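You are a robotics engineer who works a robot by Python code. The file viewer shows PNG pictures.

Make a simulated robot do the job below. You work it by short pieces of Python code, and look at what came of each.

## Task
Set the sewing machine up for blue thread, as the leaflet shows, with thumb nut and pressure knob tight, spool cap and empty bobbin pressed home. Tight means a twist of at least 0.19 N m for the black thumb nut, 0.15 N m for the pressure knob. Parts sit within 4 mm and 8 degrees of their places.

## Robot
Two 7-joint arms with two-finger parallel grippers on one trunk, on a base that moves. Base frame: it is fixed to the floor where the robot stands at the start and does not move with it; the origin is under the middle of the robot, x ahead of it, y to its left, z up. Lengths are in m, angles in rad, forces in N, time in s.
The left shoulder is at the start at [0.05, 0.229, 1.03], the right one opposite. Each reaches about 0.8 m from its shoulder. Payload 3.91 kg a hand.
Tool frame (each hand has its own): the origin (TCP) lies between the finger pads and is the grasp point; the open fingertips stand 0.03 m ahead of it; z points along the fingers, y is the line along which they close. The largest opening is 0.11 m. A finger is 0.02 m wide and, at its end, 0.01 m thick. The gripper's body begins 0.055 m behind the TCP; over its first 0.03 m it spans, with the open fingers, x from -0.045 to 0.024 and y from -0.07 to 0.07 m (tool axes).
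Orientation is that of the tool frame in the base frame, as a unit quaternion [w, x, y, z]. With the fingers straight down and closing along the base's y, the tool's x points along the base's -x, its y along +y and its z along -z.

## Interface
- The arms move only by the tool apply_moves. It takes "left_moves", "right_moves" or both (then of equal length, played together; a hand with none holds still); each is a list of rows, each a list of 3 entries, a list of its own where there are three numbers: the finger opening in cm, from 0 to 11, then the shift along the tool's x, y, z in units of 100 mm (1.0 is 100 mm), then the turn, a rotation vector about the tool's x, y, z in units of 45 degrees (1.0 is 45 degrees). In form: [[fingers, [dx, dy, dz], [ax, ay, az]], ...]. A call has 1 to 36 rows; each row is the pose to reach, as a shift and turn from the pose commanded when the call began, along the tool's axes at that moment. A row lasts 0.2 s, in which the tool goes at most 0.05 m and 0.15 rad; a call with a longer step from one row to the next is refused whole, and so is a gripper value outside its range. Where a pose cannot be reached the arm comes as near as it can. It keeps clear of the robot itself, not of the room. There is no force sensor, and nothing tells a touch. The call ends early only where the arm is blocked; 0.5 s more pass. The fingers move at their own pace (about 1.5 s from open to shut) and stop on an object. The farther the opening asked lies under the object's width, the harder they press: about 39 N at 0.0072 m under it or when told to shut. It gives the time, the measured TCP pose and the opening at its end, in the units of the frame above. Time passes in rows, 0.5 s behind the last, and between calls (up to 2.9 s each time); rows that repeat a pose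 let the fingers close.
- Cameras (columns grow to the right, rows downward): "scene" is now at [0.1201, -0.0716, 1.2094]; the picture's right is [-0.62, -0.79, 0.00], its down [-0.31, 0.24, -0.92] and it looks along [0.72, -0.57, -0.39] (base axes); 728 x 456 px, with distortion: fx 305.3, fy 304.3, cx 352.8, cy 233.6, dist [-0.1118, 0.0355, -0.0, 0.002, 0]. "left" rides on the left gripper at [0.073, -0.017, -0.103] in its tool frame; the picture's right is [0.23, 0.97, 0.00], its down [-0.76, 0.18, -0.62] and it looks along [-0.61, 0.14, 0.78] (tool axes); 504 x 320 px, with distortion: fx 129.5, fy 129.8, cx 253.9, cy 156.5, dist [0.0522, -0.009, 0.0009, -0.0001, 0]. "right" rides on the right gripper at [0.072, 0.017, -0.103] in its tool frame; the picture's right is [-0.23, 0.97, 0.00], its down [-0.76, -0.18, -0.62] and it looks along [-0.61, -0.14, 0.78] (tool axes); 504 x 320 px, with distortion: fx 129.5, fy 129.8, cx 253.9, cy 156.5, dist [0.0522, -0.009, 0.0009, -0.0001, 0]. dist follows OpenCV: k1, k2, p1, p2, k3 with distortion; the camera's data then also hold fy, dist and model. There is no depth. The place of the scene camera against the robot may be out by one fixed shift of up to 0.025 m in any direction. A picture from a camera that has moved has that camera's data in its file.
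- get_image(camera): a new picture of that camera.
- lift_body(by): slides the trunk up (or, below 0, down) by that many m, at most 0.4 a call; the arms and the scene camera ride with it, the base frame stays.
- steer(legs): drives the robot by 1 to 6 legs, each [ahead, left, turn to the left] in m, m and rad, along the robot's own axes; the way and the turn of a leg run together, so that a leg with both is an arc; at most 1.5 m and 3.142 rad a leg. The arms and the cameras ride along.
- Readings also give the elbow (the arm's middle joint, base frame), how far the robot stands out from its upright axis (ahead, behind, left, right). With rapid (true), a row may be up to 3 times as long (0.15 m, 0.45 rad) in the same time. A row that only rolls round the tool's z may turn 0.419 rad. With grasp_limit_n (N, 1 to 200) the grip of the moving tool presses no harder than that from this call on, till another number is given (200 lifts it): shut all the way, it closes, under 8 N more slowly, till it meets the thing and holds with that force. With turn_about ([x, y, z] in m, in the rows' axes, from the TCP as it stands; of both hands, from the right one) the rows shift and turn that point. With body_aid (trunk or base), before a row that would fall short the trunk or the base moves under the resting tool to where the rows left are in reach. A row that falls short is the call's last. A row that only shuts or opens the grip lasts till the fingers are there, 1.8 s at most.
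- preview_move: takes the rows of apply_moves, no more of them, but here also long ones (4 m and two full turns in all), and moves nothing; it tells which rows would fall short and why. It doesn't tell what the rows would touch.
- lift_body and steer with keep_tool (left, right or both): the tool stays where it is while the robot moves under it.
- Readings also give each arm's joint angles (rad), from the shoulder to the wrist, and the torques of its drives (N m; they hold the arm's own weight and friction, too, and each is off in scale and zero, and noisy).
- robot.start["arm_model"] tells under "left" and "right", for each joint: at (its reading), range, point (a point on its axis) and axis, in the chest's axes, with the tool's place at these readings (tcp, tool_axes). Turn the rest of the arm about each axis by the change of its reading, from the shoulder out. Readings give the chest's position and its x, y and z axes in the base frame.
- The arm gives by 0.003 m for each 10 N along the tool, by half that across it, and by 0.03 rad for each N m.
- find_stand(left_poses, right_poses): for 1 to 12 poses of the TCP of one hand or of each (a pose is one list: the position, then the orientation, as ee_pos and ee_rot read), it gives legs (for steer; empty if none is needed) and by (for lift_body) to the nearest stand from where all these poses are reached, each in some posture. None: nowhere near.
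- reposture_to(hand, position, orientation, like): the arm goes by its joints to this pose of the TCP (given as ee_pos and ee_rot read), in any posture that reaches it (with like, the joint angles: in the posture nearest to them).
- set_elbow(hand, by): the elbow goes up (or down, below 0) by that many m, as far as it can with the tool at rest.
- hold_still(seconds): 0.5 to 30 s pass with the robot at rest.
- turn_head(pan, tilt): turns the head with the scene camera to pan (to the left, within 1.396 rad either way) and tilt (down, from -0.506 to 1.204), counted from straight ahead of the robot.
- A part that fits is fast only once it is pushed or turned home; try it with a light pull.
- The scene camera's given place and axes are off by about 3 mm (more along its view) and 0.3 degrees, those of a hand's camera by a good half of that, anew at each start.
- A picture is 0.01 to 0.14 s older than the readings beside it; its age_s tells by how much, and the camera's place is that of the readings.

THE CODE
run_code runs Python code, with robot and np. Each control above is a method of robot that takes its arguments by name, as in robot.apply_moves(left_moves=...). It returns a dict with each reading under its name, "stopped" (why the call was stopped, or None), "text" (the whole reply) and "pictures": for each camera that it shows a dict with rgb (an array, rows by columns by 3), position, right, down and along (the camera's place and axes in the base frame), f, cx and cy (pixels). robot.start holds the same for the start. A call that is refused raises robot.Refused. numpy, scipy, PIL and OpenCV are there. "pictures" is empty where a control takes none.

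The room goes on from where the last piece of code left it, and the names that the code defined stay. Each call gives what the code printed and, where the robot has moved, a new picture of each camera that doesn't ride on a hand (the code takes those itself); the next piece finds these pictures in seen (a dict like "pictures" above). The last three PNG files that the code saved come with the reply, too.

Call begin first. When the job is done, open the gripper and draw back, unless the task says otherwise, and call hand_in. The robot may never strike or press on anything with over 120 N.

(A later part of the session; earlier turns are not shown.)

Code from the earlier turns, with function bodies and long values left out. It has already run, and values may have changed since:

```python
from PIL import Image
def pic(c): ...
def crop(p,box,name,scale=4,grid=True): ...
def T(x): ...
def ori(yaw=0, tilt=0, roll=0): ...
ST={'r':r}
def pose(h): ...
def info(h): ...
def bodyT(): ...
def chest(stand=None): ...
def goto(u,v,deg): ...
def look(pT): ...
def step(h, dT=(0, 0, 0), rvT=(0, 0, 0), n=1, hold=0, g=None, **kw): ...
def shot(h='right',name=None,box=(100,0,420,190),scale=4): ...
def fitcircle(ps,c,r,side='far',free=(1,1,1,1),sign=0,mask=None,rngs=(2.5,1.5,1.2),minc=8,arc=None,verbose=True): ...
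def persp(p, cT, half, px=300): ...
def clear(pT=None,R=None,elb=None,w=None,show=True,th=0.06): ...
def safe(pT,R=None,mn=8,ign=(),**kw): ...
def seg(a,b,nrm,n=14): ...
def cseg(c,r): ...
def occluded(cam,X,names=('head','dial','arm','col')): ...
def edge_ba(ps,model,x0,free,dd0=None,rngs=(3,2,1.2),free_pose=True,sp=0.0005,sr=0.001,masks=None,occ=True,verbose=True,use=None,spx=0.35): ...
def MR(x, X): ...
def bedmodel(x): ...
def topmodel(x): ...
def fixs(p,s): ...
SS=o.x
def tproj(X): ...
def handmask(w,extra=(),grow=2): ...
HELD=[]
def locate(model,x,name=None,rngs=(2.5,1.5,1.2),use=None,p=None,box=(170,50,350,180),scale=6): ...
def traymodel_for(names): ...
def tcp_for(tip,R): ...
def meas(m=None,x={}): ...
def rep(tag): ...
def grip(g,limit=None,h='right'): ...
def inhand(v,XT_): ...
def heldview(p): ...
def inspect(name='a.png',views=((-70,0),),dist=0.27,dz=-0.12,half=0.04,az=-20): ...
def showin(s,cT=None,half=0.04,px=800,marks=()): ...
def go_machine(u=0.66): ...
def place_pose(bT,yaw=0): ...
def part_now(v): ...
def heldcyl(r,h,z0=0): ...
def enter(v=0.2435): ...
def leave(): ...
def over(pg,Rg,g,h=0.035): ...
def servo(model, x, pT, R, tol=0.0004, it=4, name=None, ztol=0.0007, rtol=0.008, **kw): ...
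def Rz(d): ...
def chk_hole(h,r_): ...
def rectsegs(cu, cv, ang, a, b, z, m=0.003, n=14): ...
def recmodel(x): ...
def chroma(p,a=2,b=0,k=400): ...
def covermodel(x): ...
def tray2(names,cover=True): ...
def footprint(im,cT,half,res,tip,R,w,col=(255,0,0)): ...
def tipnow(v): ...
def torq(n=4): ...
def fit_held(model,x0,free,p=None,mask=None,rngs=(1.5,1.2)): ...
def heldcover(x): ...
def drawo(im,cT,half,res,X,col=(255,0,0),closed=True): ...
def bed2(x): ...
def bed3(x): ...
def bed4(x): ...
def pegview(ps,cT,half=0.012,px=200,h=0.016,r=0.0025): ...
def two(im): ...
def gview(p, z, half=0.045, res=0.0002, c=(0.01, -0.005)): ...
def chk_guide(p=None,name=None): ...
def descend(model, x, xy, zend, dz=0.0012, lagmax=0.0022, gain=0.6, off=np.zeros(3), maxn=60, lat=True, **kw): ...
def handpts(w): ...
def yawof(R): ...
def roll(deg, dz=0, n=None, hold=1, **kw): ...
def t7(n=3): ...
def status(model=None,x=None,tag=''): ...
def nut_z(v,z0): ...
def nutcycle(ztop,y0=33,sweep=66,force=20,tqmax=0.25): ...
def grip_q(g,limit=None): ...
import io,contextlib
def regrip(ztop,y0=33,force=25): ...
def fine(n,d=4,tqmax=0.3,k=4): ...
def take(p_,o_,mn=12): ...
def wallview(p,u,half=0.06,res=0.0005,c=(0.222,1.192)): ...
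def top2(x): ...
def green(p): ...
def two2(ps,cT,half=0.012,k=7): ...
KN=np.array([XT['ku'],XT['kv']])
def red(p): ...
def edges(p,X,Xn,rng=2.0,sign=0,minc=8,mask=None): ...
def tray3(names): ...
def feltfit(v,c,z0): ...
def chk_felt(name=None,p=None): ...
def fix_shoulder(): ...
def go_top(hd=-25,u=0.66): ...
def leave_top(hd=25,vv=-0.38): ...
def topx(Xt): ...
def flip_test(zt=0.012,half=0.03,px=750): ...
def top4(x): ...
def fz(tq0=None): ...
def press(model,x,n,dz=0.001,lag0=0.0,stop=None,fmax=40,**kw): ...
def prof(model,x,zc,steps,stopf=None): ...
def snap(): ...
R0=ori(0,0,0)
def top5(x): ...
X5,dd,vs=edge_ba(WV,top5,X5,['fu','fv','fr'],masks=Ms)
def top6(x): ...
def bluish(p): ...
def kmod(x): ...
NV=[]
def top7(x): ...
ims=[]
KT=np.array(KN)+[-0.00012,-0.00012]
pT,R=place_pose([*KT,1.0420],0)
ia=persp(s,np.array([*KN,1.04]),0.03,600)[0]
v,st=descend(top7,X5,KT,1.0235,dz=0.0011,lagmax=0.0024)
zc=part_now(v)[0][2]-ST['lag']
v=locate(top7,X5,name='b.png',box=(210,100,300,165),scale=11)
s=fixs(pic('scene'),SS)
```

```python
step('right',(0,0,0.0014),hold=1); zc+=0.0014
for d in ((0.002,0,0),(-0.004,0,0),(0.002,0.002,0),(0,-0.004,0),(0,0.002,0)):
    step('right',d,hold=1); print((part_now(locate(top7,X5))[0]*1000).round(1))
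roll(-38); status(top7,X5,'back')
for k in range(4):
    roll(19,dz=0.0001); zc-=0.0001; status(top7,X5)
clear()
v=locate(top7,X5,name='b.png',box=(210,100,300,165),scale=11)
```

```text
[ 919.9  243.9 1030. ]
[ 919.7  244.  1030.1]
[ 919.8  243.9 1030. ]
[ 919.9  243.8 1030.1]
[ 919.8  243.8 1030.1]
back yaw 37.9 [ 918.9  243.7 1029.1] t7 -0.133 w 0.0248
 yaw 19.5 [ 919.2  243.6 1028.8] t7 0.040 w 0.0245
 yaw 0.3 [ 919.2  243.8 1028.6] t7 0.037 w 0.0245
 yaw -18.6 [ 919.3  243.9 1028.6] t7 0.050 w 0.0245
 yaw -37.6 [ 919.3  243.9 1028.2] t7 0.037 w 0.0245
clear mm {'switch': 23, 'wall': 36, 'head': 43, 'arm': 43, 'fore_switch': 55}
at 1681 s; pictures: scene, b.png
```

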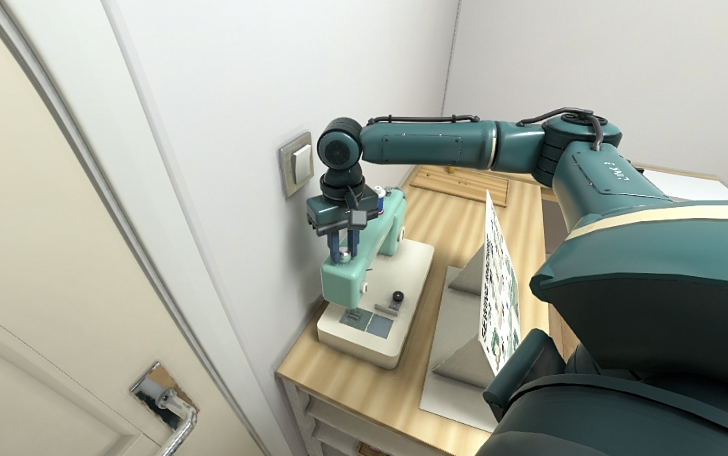

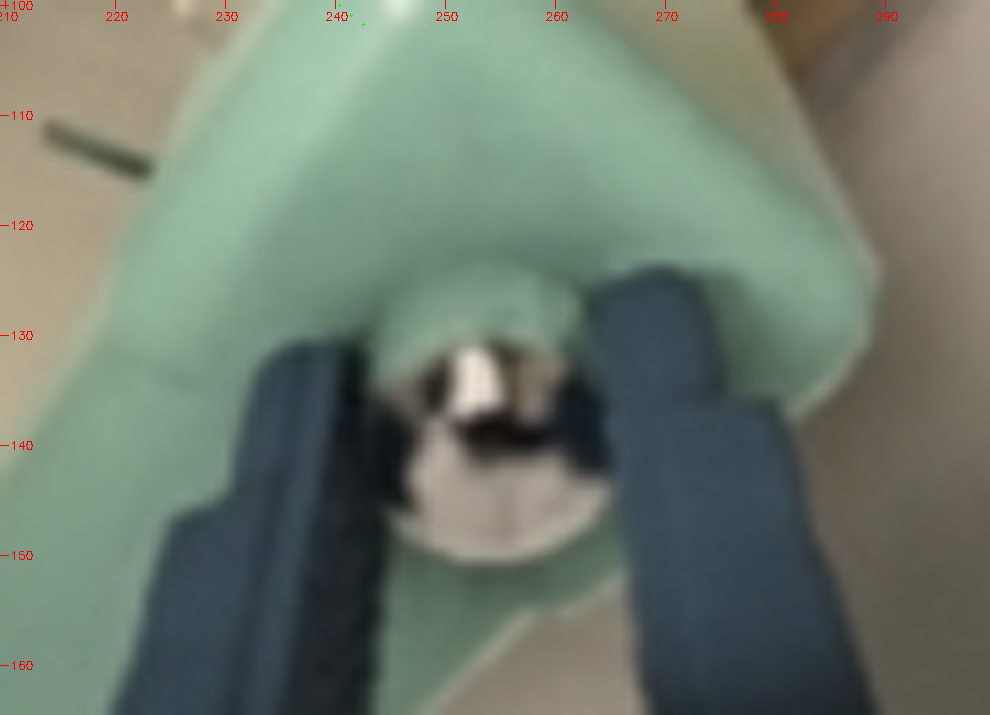

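```python
def knob_z(v,z0):
    M=handmask(v['w'],grow=1)
    return fitcircle([v],[*KT,z0],.0128,'far',free=(0,0,1,0),mask=M,sign=2,verbose=False,rngs=(2,1.5,1.2))[2]
KZ=[]
def kregrip(ztop,y0=38,force=25,tol=0.0005,it=4):
    grip_q(3.5)
    cur=yawof(pose('right')[1]); roll(cur-y0,n=max(1,int(np.ceil(abs(cur-y0)/15))))
    R=ori(y0,0,0); tipz=max(ztop-0.0130,1.0260)
    with contextlib.redirect_stdout(io.StringIO()): v=servo(top7,X5,tcp_for(np.r_[KT,tipz]-T(R@np.array([0,0.00025,0])),R),R,tol=tol,it=it)
    z=knob_z(v,ztop); KZ.append(z); print('knob top %.2f'%(z*1000),'tip',(tipnow(v)*1000).round(1),end=' ')
    grip_q(0,force); return z,v
def knobcycle(ztop,y0=38,sweep=76,force=25,tqmax=0.12):
    z,v=kregrip(ztop,y0,force)
    z0=tipnow(locate(top7,X5)); out=[]
    for k in range(3):
        roll(sweep/3,dz=0.0002); tq=t7(); out.append(round(float(tq),3))
        if abs(tq)>tqmax: break
    v=locate(top7,X5); print('t7',out,'w',ST['r']['right_gripper_width'],'yaw %.1f'%yawof(v['tool'][1]),'d',((tipnow(v)-z0)*1000).round(1))
    return z,tq
zt=1.0450
for i in range(4):
    zt,tq=knobcycle(zt)
    if abs(tq)>0.12: break
v=locate(top7,X5,name='b.png',box=(210,100,300,165),scale=11); clear()
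```

```text
knob top 1045.49 tip [ 919.1  244.1 1031.6] t7 [-0.01, 0.053, 0.057] w 0.025 yaw -37.7 d [ 0.  -0.4 -0.8]
knob top 1045.62 tip [ 919.4  244.  1031.9] t7 [0.013, 0.007, 0.003] w 0.0254 yaw -38.0 d [-0.  -0.4 -0.8]
knob top 1045.33 tip [ 919.6  244.2 1032.1] t7 [0.007, 0.013, 0.013] w 0.0248 yaw -38.2 d [-0.1 -0.6 -0.6]
knob top 1045.18 tip [ 920.   243.5 1032. ] t7 [-0.0, 0.023, 0.05] w 0.0247 yaw -38.0 d [-0.1 -0.4 -1.1]
clear mm {'switch': 21, 'wall': 34, 'head': 43, 'arm': 43, 'fore_switch': 54}
at 1722 s; pictures: scene, b.png
```

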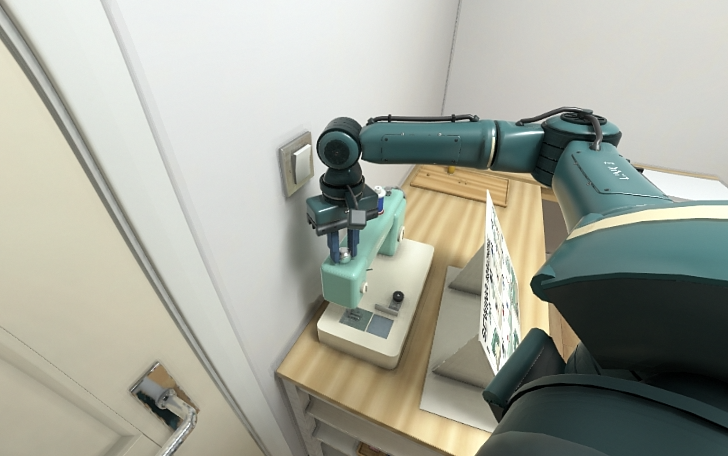

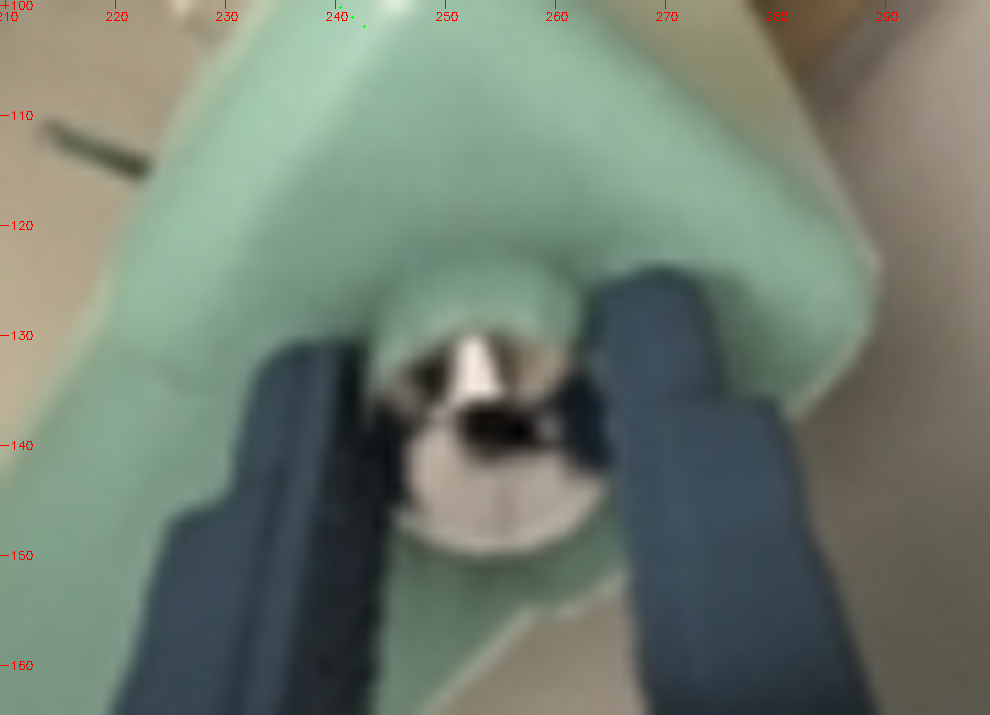

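```python
for i in range(10):
    zt,tq=knobcycle(zt)
    if abs(tq)>0.12: break
v=locate(top7,X5,name='b.png',box=(210,100,300,165),scale=11); clear(); print(ST['r']['right_joint angles'],ST['r']['chest position'])
```

```text
knob top 1044.97 tip [ 919.3  244.2 1031.9] t7 [0.02, 0.027, 0.013] w 0.025 yaw -38.0 d [ 0.1 -0.5 -0.8]
knob top 1044.94 tip [ 920.1  244.1 1032.5] t7 [0.043, 0.047, 0.05] w 0.0251 yaw -38.1 d [ 0.2 -1.  -0.9]
knob top 1044.88 tip [ 920.3  244.9 1031.8] t7 [0.01, 0.037, 0.037] w 0.0245 yaw -38.3 d [-0.  -1.7 -1.1]
knob top 1044.39 tip [ 920.1  244.1 1031.5] t7 [0.027, 0.043, 0.063] w 0.0252 yaw -37.8 d [ 0.5 -1.2 -0.8]
knob top 1044.39 tip [ 919.3  243.2 1030.7] t7 [0.047, 0.037, 0.053] w 0.0251 yaw -37.8 d [-0.2  0.4 -0.8]
knob top 1044.18 tip [ 920.1  243.7 1031.7] t7 [0.013, 0.013, 0.023] w 0.0246 yaw -37.7 d [ 0.  -0.9 -0.7]
knob top 1044.06 tip [ 919.8  243.5 1031.6] t7 [-0.003, 0.037, 0.043] w 0.0251 yaw -38.3 d [-0.1 -0.2 -1. ]
knob top 1043.51 tip [ 919.6  244.2 1031.6] t7 [0.013, 0.043, 0.037] w 0.025 yaw -38.0 d [ 0.1 -1.1 -1. ]
knob top 1043.22 tip [ 920.1  243.9 1031.1] t7 [0.04, 0.037, -0.007] w 0.0245 yaw -37.6 d [ 0.1 -1.2 -1. ]
knob top 1043.23 tip [ 919.4  244.  1030.1] t7 [0.047, 0.01, 0.043] w 0.0247 yaw -38.4 d [ 0.1 -0.5 -0.8]
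clear mm {'switch': 21, 'wall': 34, 'arm': 41, 'head': 41, 'fore_switch': 53, 'tpin': 60}
[1.517, 1.148, -1.611, 1.834, 1.531, -1.489, 0.922] [0.8565, 0.4774, 1.2824]
at 1825 s; pictures: scene, b.png
```

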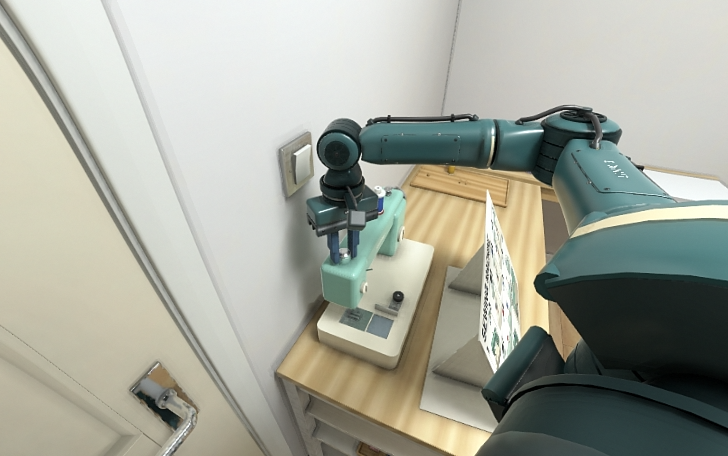

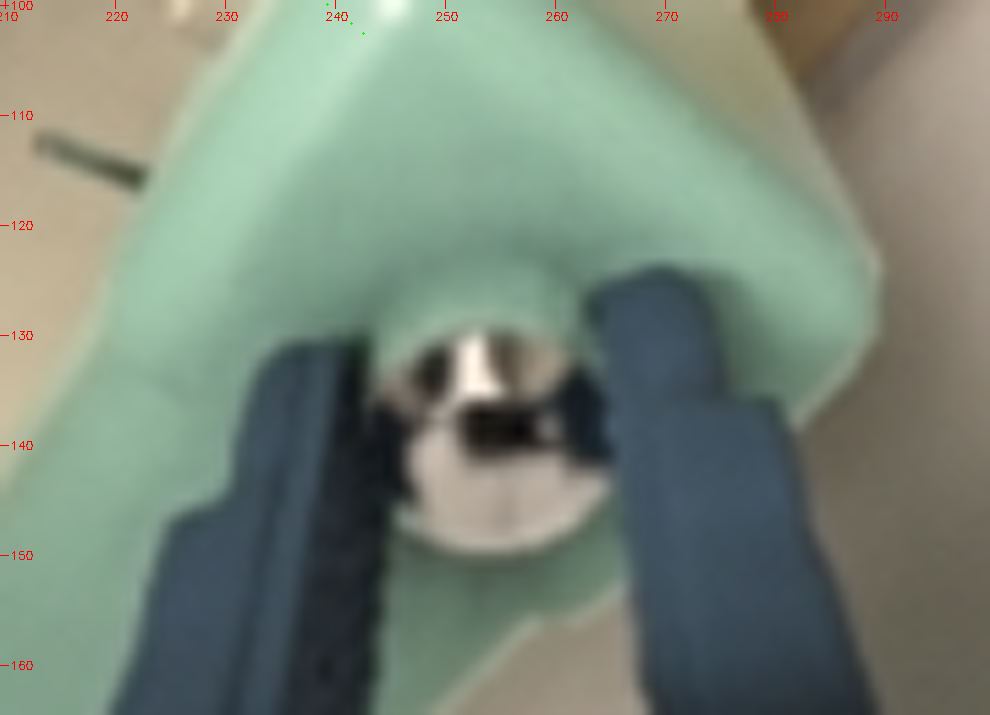

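```python
for i in range(12):
    zt,tq=knobcycle(zt)
    if abs(tq)>0.12: break
v=locate(top7,X5,name='b.png',box=(210,100,300,165),scale=11); clear(); print(ST['r']['right_joint angles'],ST['r']['chest position'])
```

```text
knob top 1043.14 tip [ 919.6  243.8 1029.7] t7 [0.007, 0.04, 0.033] w 0.0249 yaw -37.6 d [ 0.  -0.7 -0.8]
knob top 1043.24 tip [ 919.6  244.  1030.2] t7 [0.04, 0.017, 0.003] w 0.0248 yaw -37.9 d [ 0.1 -0.5 -1.2]
knob top 1042.79 tip [ 919.9  243.7 1029.6] t7 [0.04, 0.043, 0.027] w 0.0246 yaw -38.1 d [-0.1  0.1 -0.6]
knob top 1042.97 tip [ 919.5  244.2 1029.9] t7 [-0.0, 0.067, 0.1] w 0.0251 yaw -37.6 d [-0.6  0.2 -0.9]
knob top 1042.48 tip [ 920.4  243.6 1030.3] t7 [0.207] w 0.025 yaw 12.6 d [-0.6 -0.6 -0.1]
clear mm {'switch': 21, 'wall': 34, 'head': 41, 'arm': 42, 'fore_switch': 53}
[1.496, 1.145, -1.585, 1.836, 1.518, -1.503, 0.035] [0.8595, 0.4782, 1.2831]
at 1873 s; pictures: scene, b.png
```

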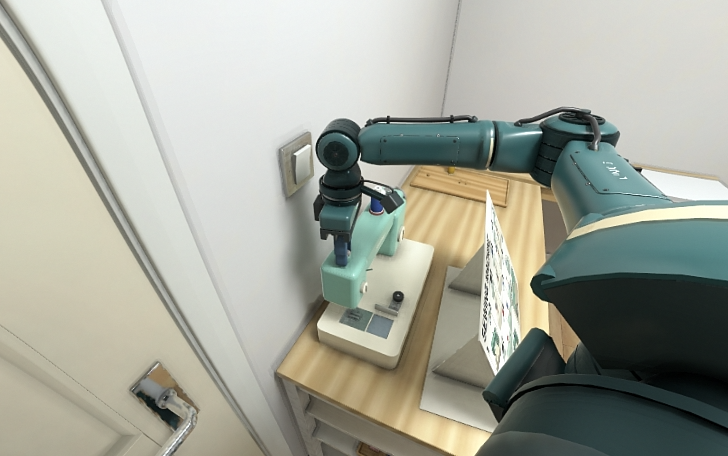

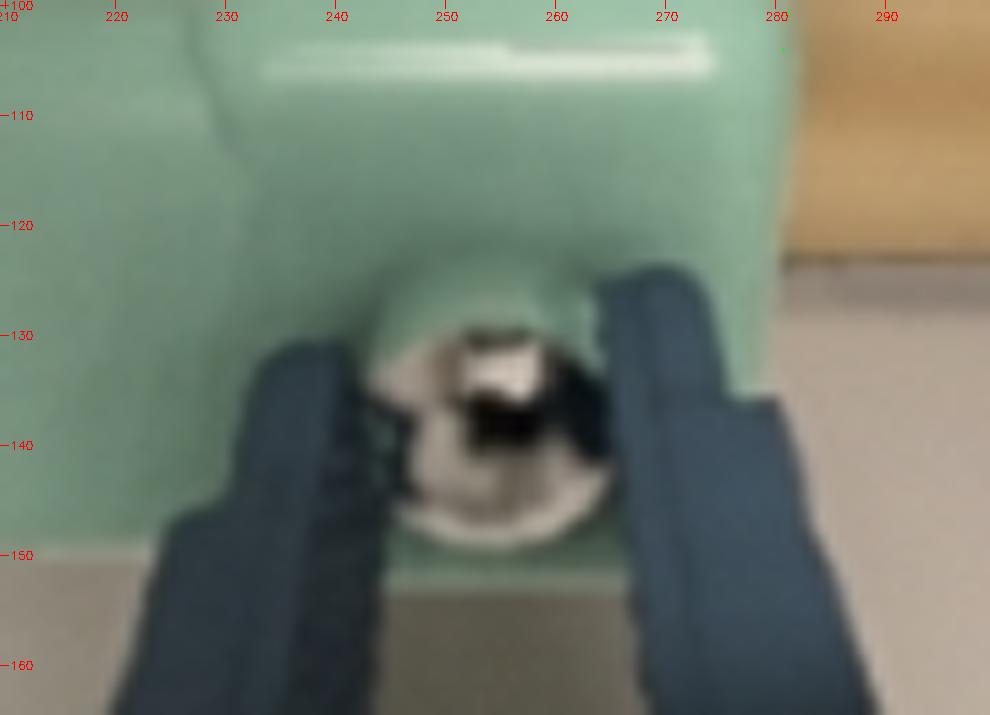

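```python
print('held t7 %.3f'%t7(6))
grip_q(3.5); print('open t7 %.3f'%t7(8))
zt,v=kregrip(zt,y0=36,force=39,tol=0.0004,it=6); print('closed t7 %.3f'%t7(6),ST['r']['right_gripper_width'])
tq=fine(16,d=3,tqmax=0.30,k=5)
v=locate(top7,X5,name='b.png',box=(210,100,300,165),scale=11); print((tipnow(v)*1000).round(1))
```

```text
held t7 0.183
open t7 0.003
knob top 1042.81 tip [ 920.1  243.4 1030. ] closed t7 0.018 0.0246
yaw 33.2 t7 0.232 w 24.6 | yaw 30.2 t7 0.248 w 24.5 | yaw 27.6 t7 0.324 w 24.6 | 
[ 919.5  243.6 1030. ]
at 1890 s; pictures: scene, b.png
```

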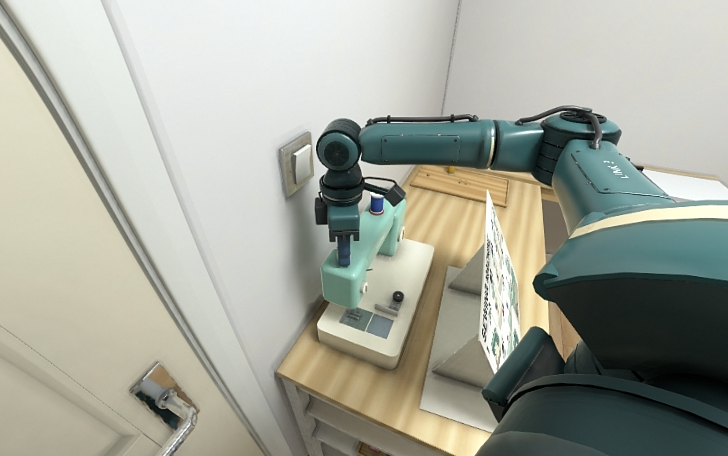

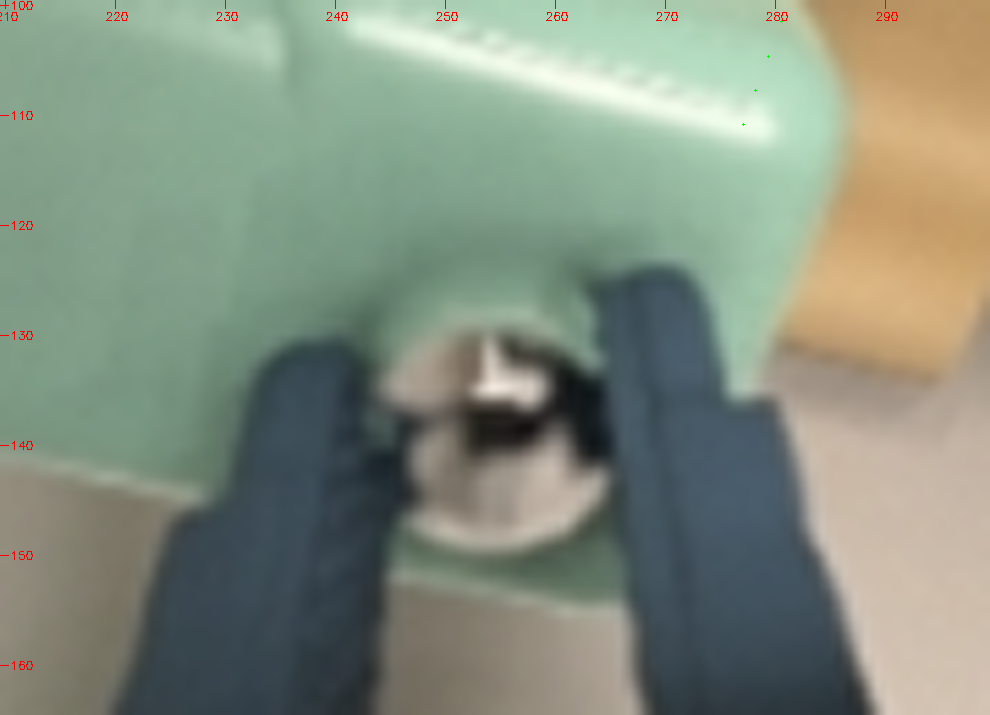

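```python
print('t7 %.3f'%t7(8))
tq=fine(1,d=1.2,tqmax=0.36,k=8)
grip_q(3.6); print('open t7 %.3f'%t7(8))
v=locate(top7,X5); print('knob top %.2f'%(knob_z(v,1.0425)*1000))
step('right',(0,0,0.03),n=6,hold=1); HELD[:]=[]
FV=[]
for p,yw in (([*KN,1.09],36),([*KN,1.09],0),([*KN,1.09],-36),([0.88,KN[1],1.09],-36),([0.87,KN[1],1.09],0)):
    safe(p,ori(yw,0,0),hold=1,quiet=True,mn=14,g=5); FV.append(locate(top7,X5))
ims=[persp(p,np.array([*KN,1.033]),0.028,400)[0] for p in FV[:3]]+[persp(p,np.array([*KN,1.033]),0.028,400)[0] for p in (NV[1],NV[0],NV[2])]
Image.fromarray(np.vstack([np.hstack(ims[:3]),np.hstack(ims[3:])])).save('a.png')
s=fixs(pic('scene'),SS); Image.fromarray(persp(s,np.array([*KN,1.03]),0.04,800)[0]).save('b.png')
```

```text
t7 0.310
yaw 26.0 t7 0.227 w 24.4 | 
open t7 0.019
knob top 1041.90
at 1905 s; pictures: scene, a.png, b.png
```

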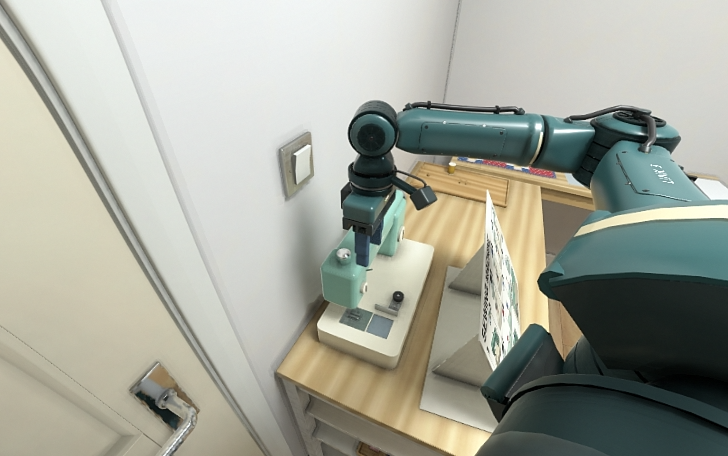

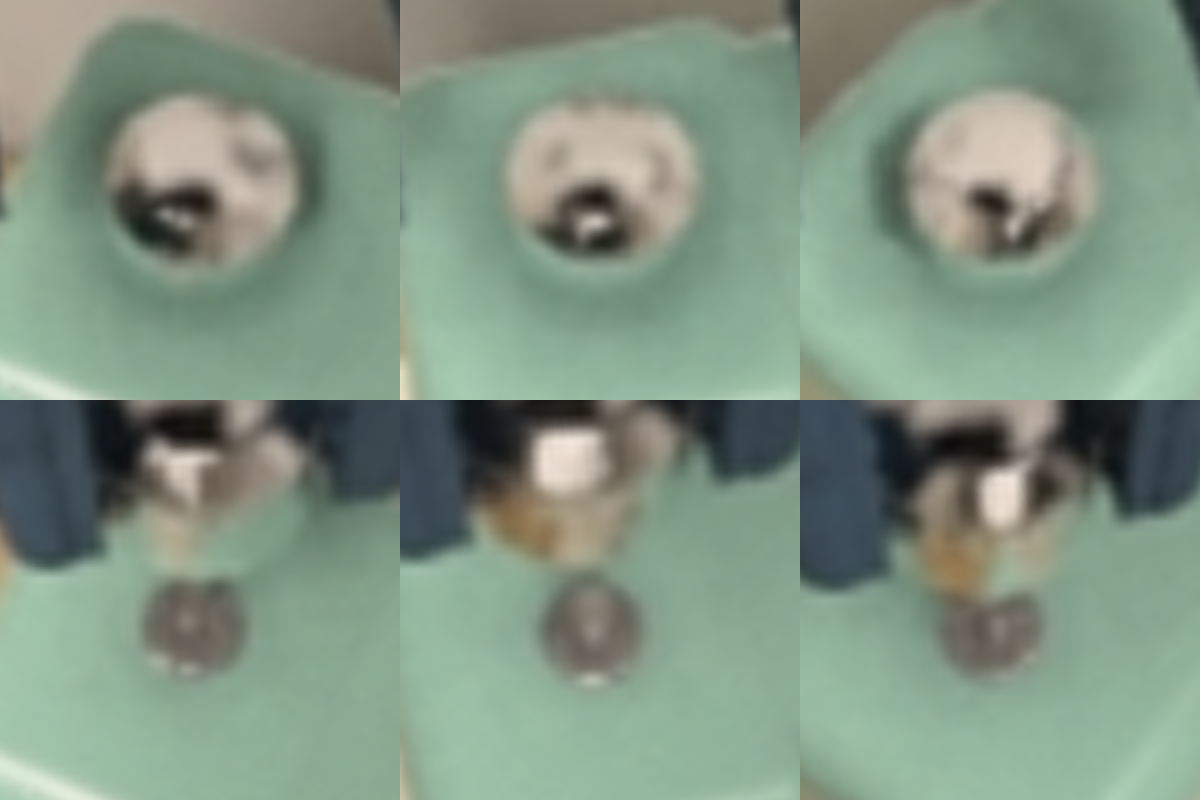

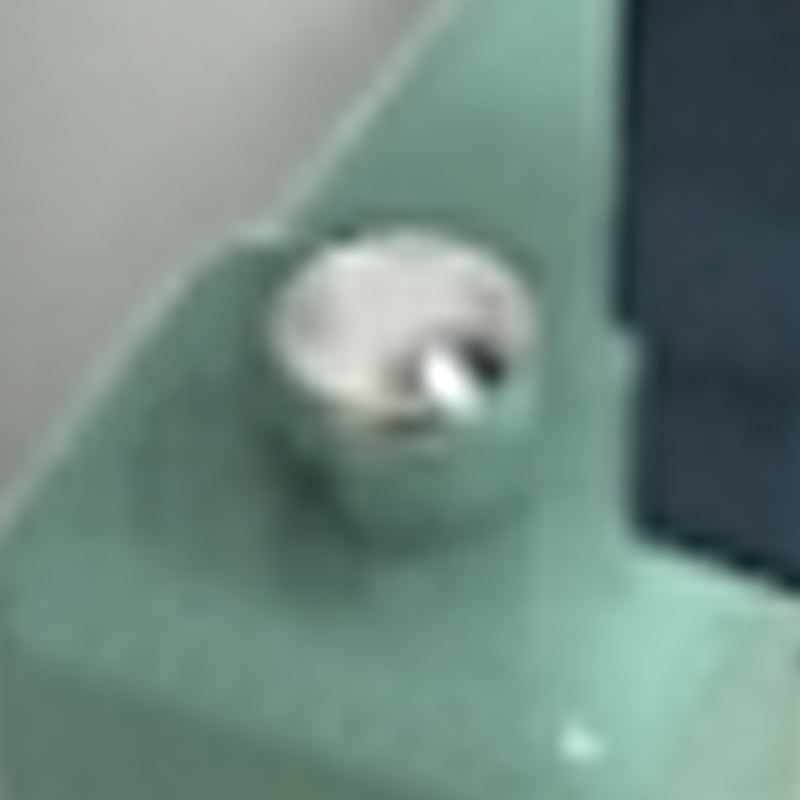

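```python
Ms=[handmask(p['w'],grow=1) for p in FV]
for side,r_ in (('near',.01346),('far',.0128),('all',.0131)):
    c=fitcircle(FV,[*KN,1.041],r_,side,free=(1,1,1,1) if side=='all' else (0,0,1,1),sign=2,mask=Ms[0])
HELD[:]=heldcyl(0.0135,0.017); NVl=[locate(top7,X5,p=p) for p in (NV[0],NV[1],NV[2],NV[4])]; M=handmask(NV[0]['w'],HELD); HELD[:]=[]
c=fitcircle(NVl,[*KN,1.0222],0.0071,'near',free=(0,0,1,1),sign=2,mask=M)
c=fitcircle(NVl,[*KN,1.0243],0.0071,'far',free=(0,0,1,1),sign=2,mask=M)
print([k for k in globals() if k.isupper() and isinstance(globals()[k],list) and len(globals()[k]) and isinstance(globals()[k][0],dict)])
```

```text
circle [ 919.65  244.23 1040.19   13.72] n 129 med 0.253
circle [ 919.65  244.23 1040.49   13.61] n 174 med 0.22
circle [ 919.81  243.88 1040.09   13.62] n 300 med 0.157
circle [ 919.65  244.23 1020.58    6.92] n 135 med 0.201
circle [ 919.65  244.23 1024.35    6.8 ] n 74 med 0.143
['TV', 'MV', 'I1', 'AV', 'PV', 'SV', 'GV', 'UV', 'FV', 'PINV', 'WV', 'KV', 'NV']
at 1905 s; pictures: none, as the robot has not moved
```

```python
safe([0.85,0.22,1.14],ori(0,0,0),quiet=True)
safe([0.87,0.12,1.14],ori(0,0,0),hold=1,g=8); clear()
p=shot(); Image.fromarray(crop(p,(110,10,400,200),None,5)).save('a.png')
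c,C=chest(); q=c+C@np.array([0.33,-0.41,0]); q[2]=1.21; safe(q,ori(-15,0,0),quiet=True); clear()
look([0.88,0.15,0.97])
s=fixs(pic('scene'),SS); Image.fromarray(persp(s,np.array([0.88,0.14,0.97]),0.22,1100)[0]).save('b.png')
import os; print(sorted(f for f in os.listdir('.') if f.endswith('.png')))
```

```text
off by 0.0055 0.004
right T [0.8719 0.1161 1.1434] z [-0.004  0.001 -1.   ] y [0.    1.    0.001] w 0.0806 q [ 1.65  1.28 -1.52  1.54  1.59 -1.71 -0.18] elb [0.586 0.187 1.29 ]
clear mm {}
off by 0.0053 0.01
clear mm {}
['a.png', 'b.png', 'c.png', 'l.png', 'r.png', 't.png']
at 1909 s; pictures: scene, a.png, b.png
```

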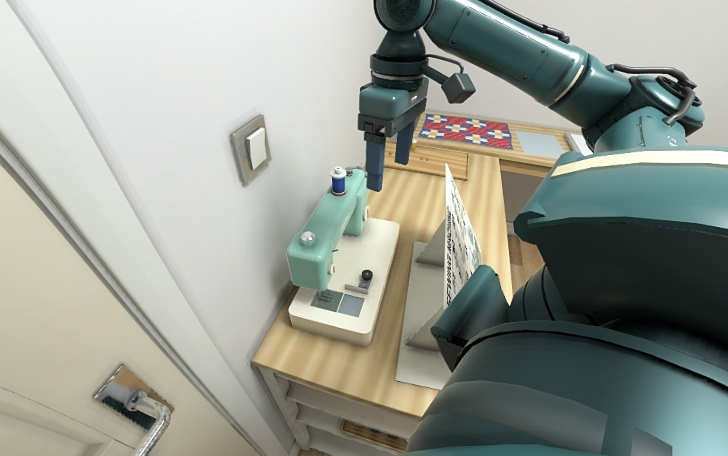

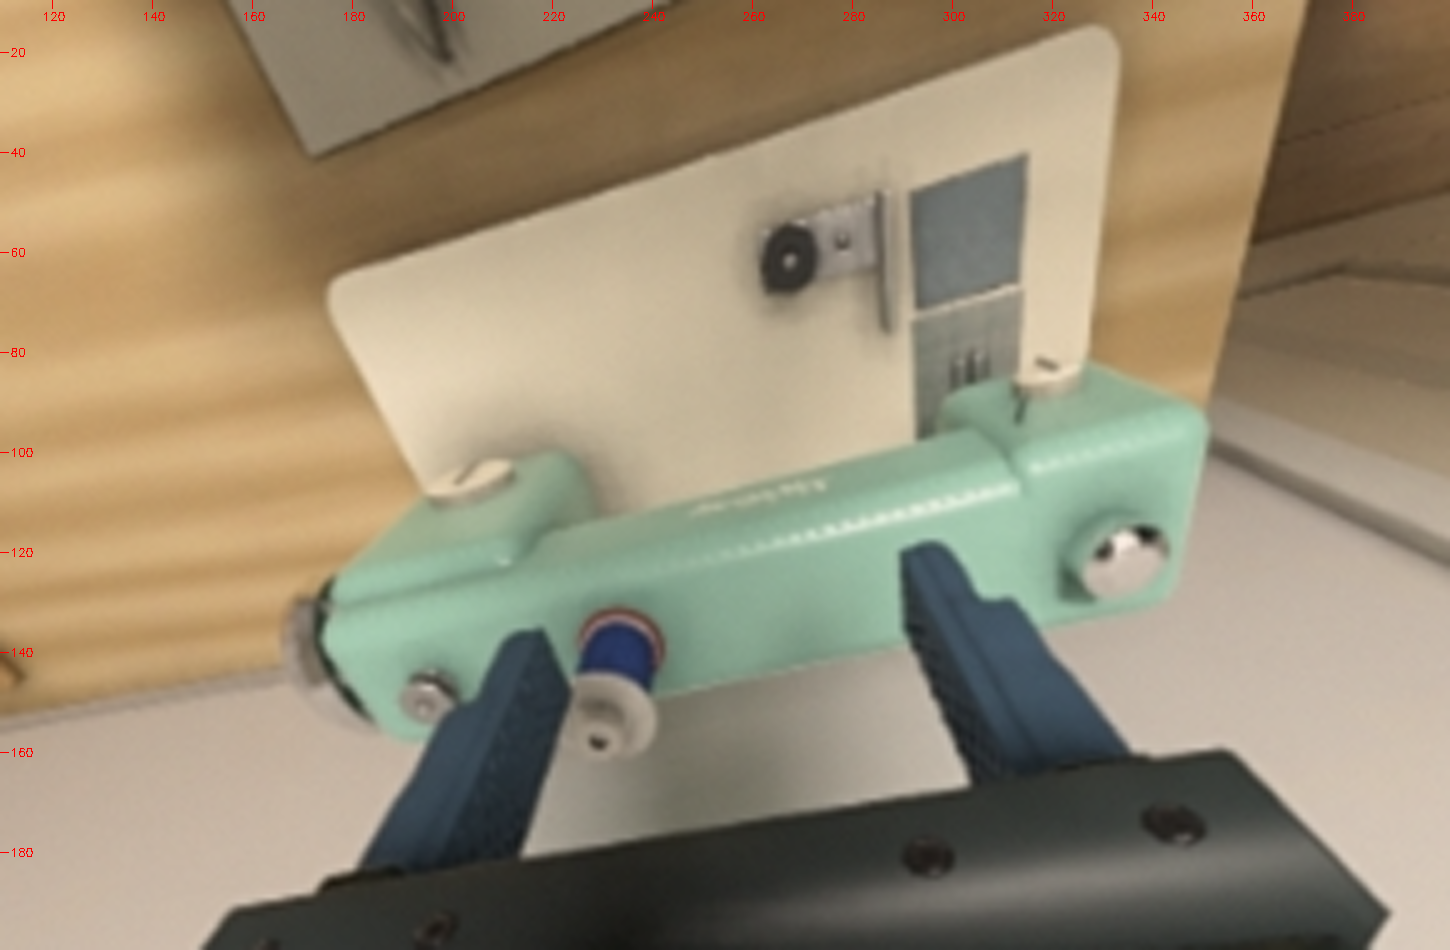

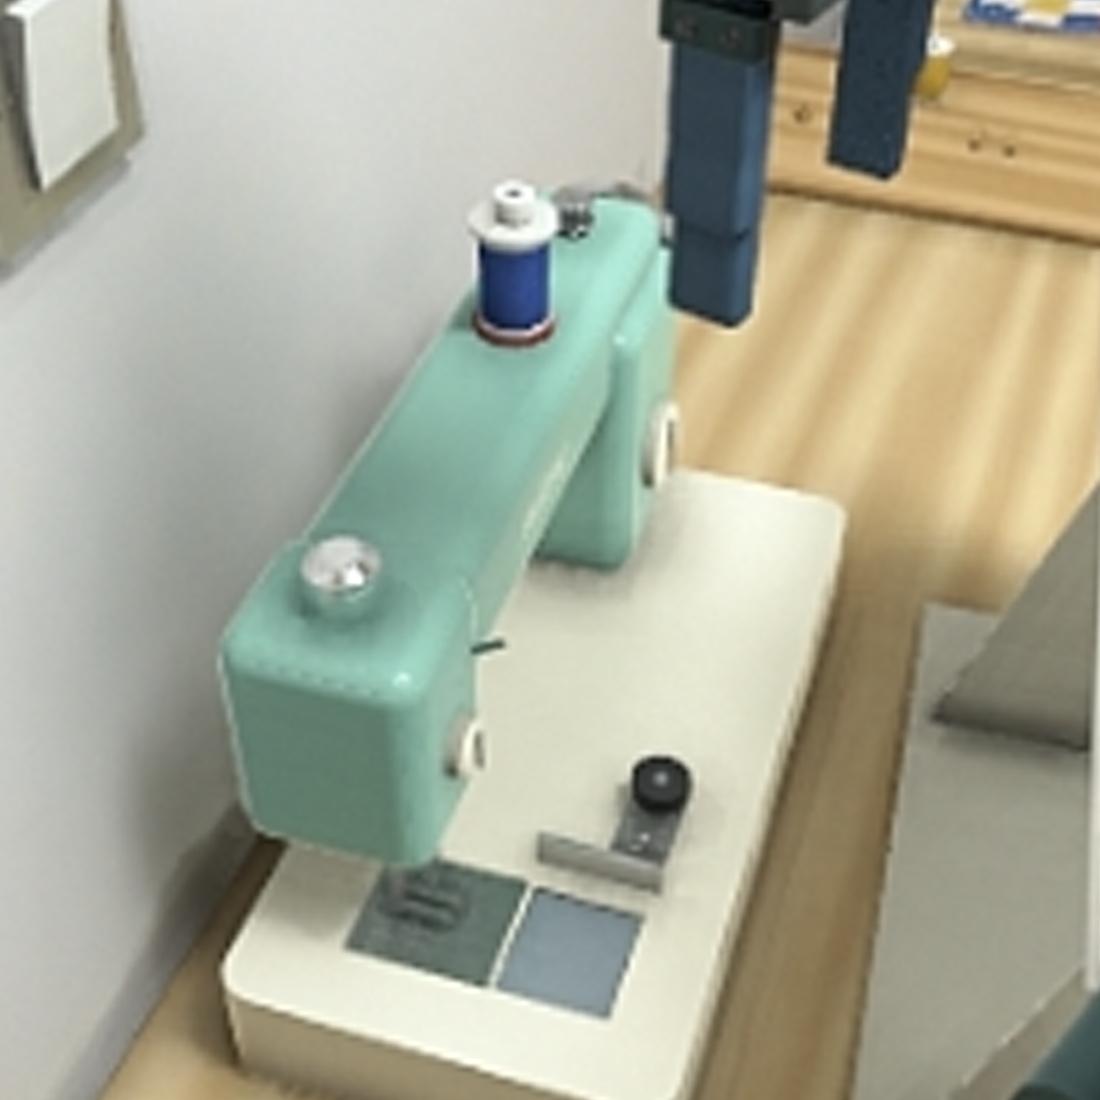

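```python
(x,y),h,z=bodyT()
goto(x,0.76,h); goto(0.11,0.76,0); goto(0.11,0.12,0)
look([0.66,0.08,0.95]); info('right')
s=fixs(pic('scene'),SS); Image.fromarray(persp(s,np.array([0.66,0.08,0.95]),0.25,1300)[0]).save('a.png')
Image.fromarray(s['rgb']).resize((1456,912),Image.BICUBIC).save('b.png')
print(ST['r']['left_gripper_width'],ST['r']['right_gripper_width'])
```

```text
body (array([0.661, 0.762]), np.float64(-25.0), 1.2827) [0.374, 0.295, 0.439, 0.599]
body (array([0.112, 0.755]), np.float64(0.3), 1.2826) [0.374, 0.295, 0.439, 0.599]
body (array([0.111, 0.123]), np.float64(0.6), 1.2833) [0.374, 0.295, 0.439, 0.598]
right T [ 0.4445 -0.28    1.2066] z [ 0.003  0.003 -1.   ] y [-0.188  0.982  0.002] w 0.0806 q [ 1.75  1.55 -1.36  2.06  1.77 -1.91  0.37] elb [ 0.197 -0.414  1.291]
0.1098 0.0806
at 1922 s; pictures: scene, a.png, b.png
```

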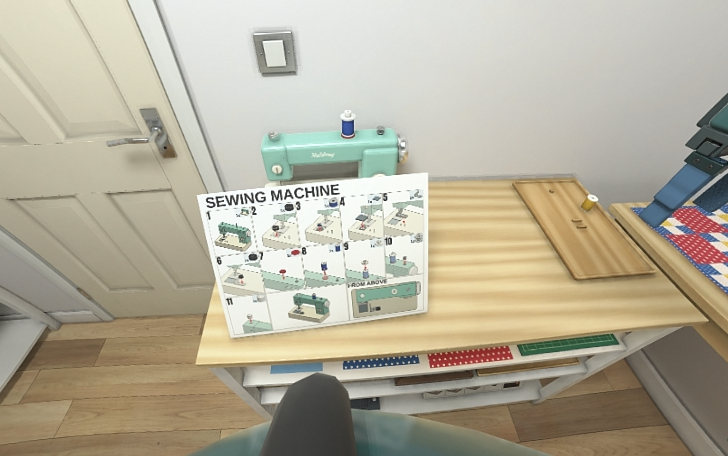

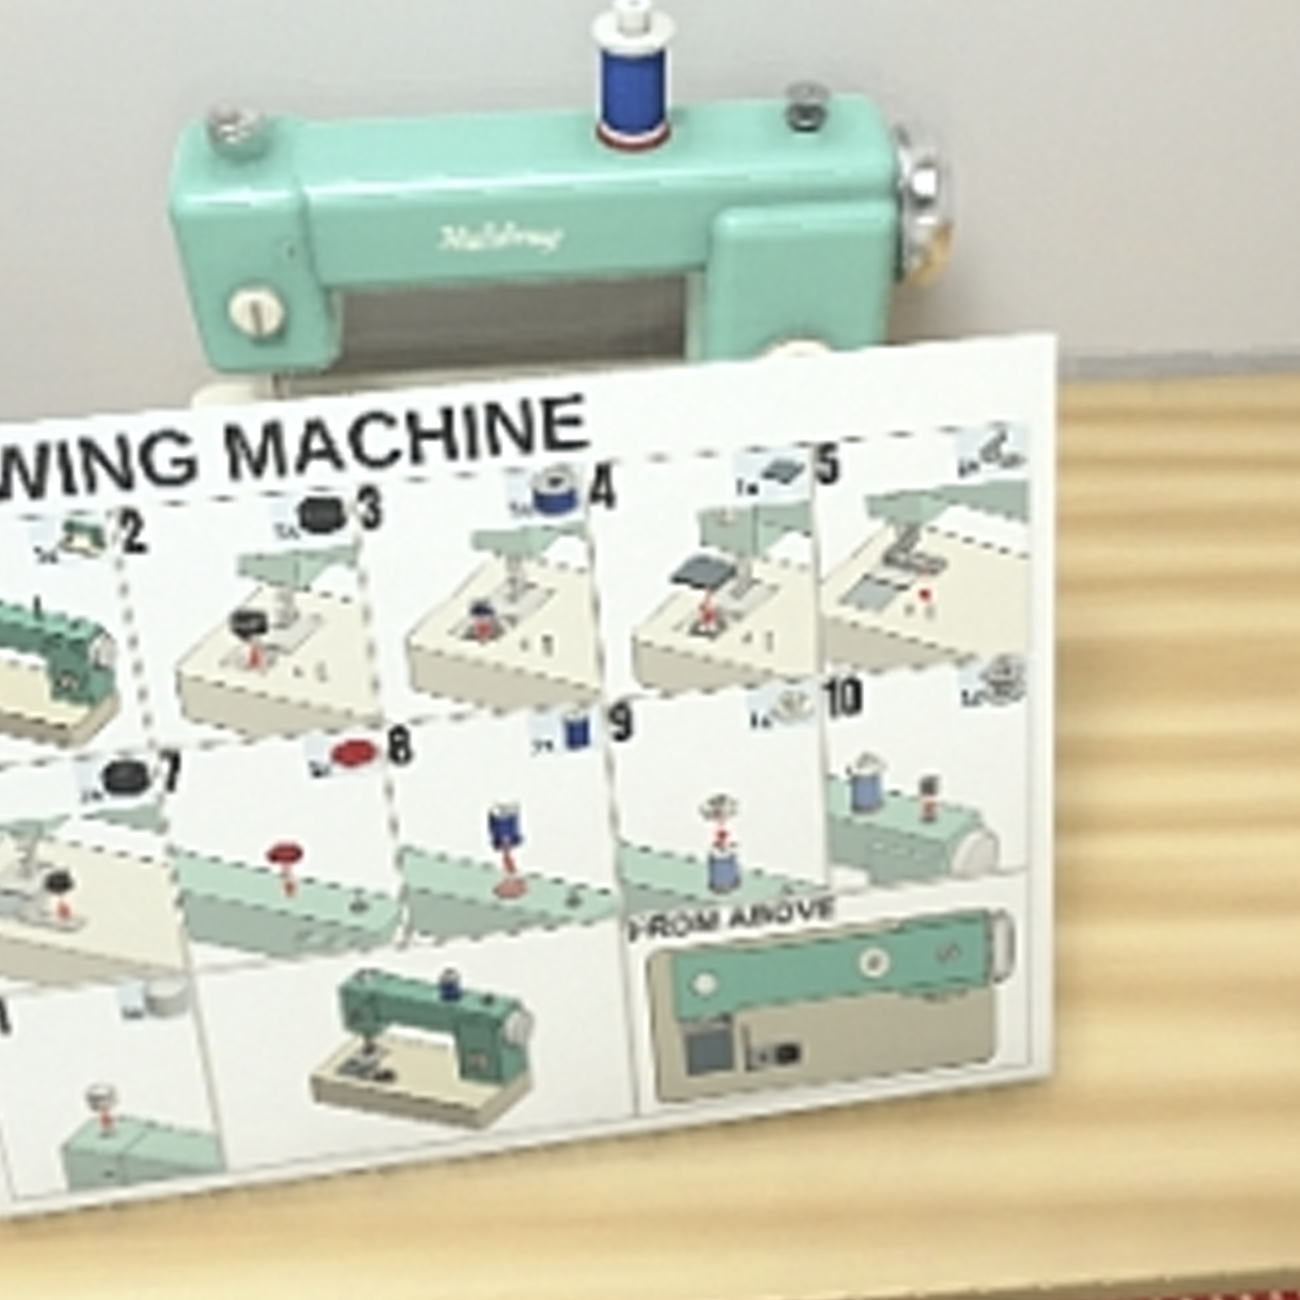

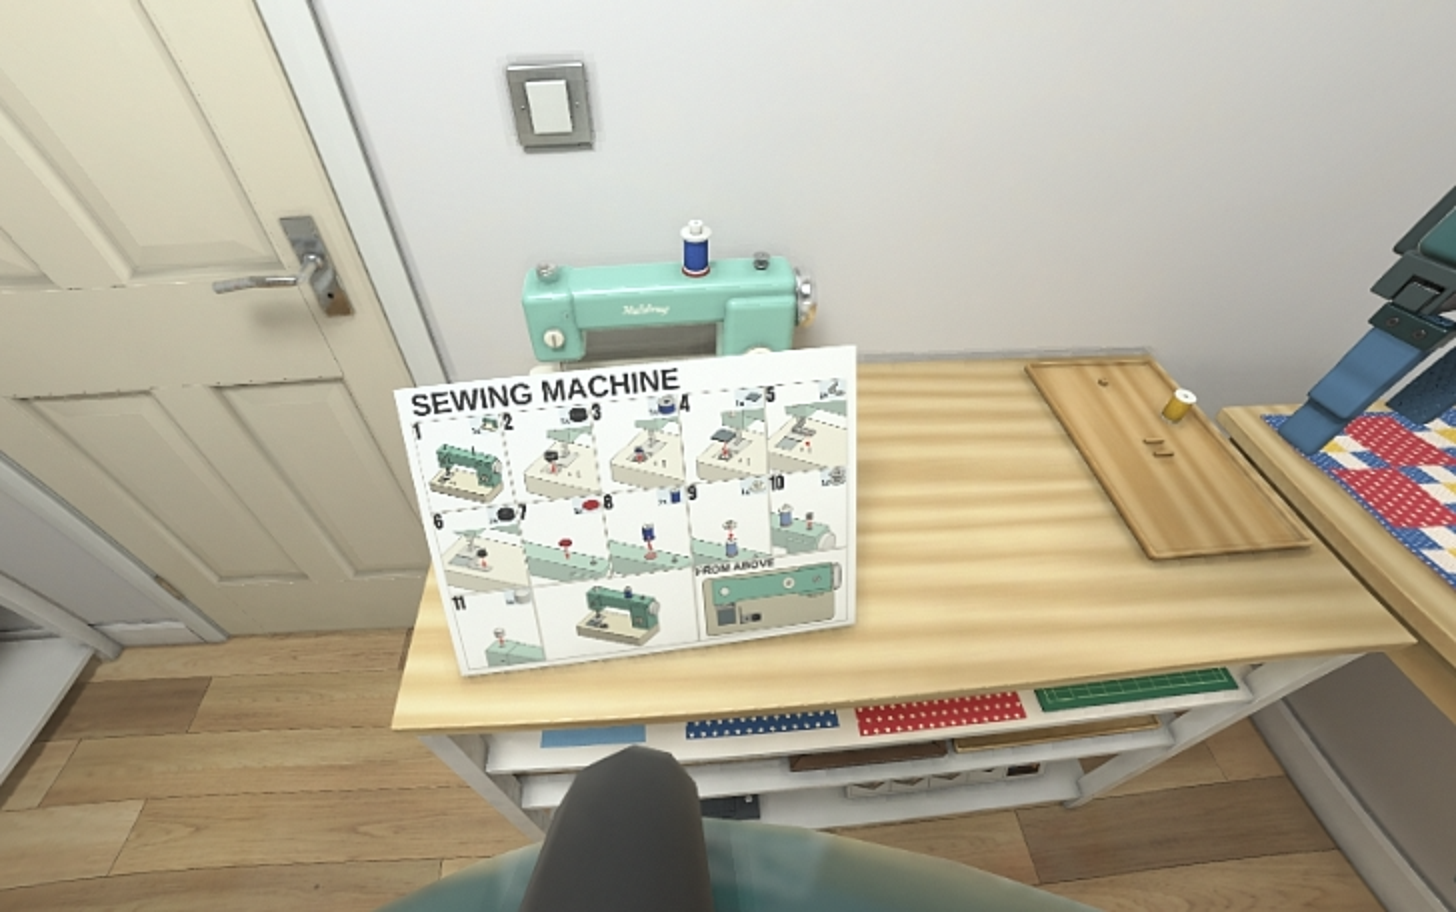

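Request:
hand_in()

```text
Handed in.
```

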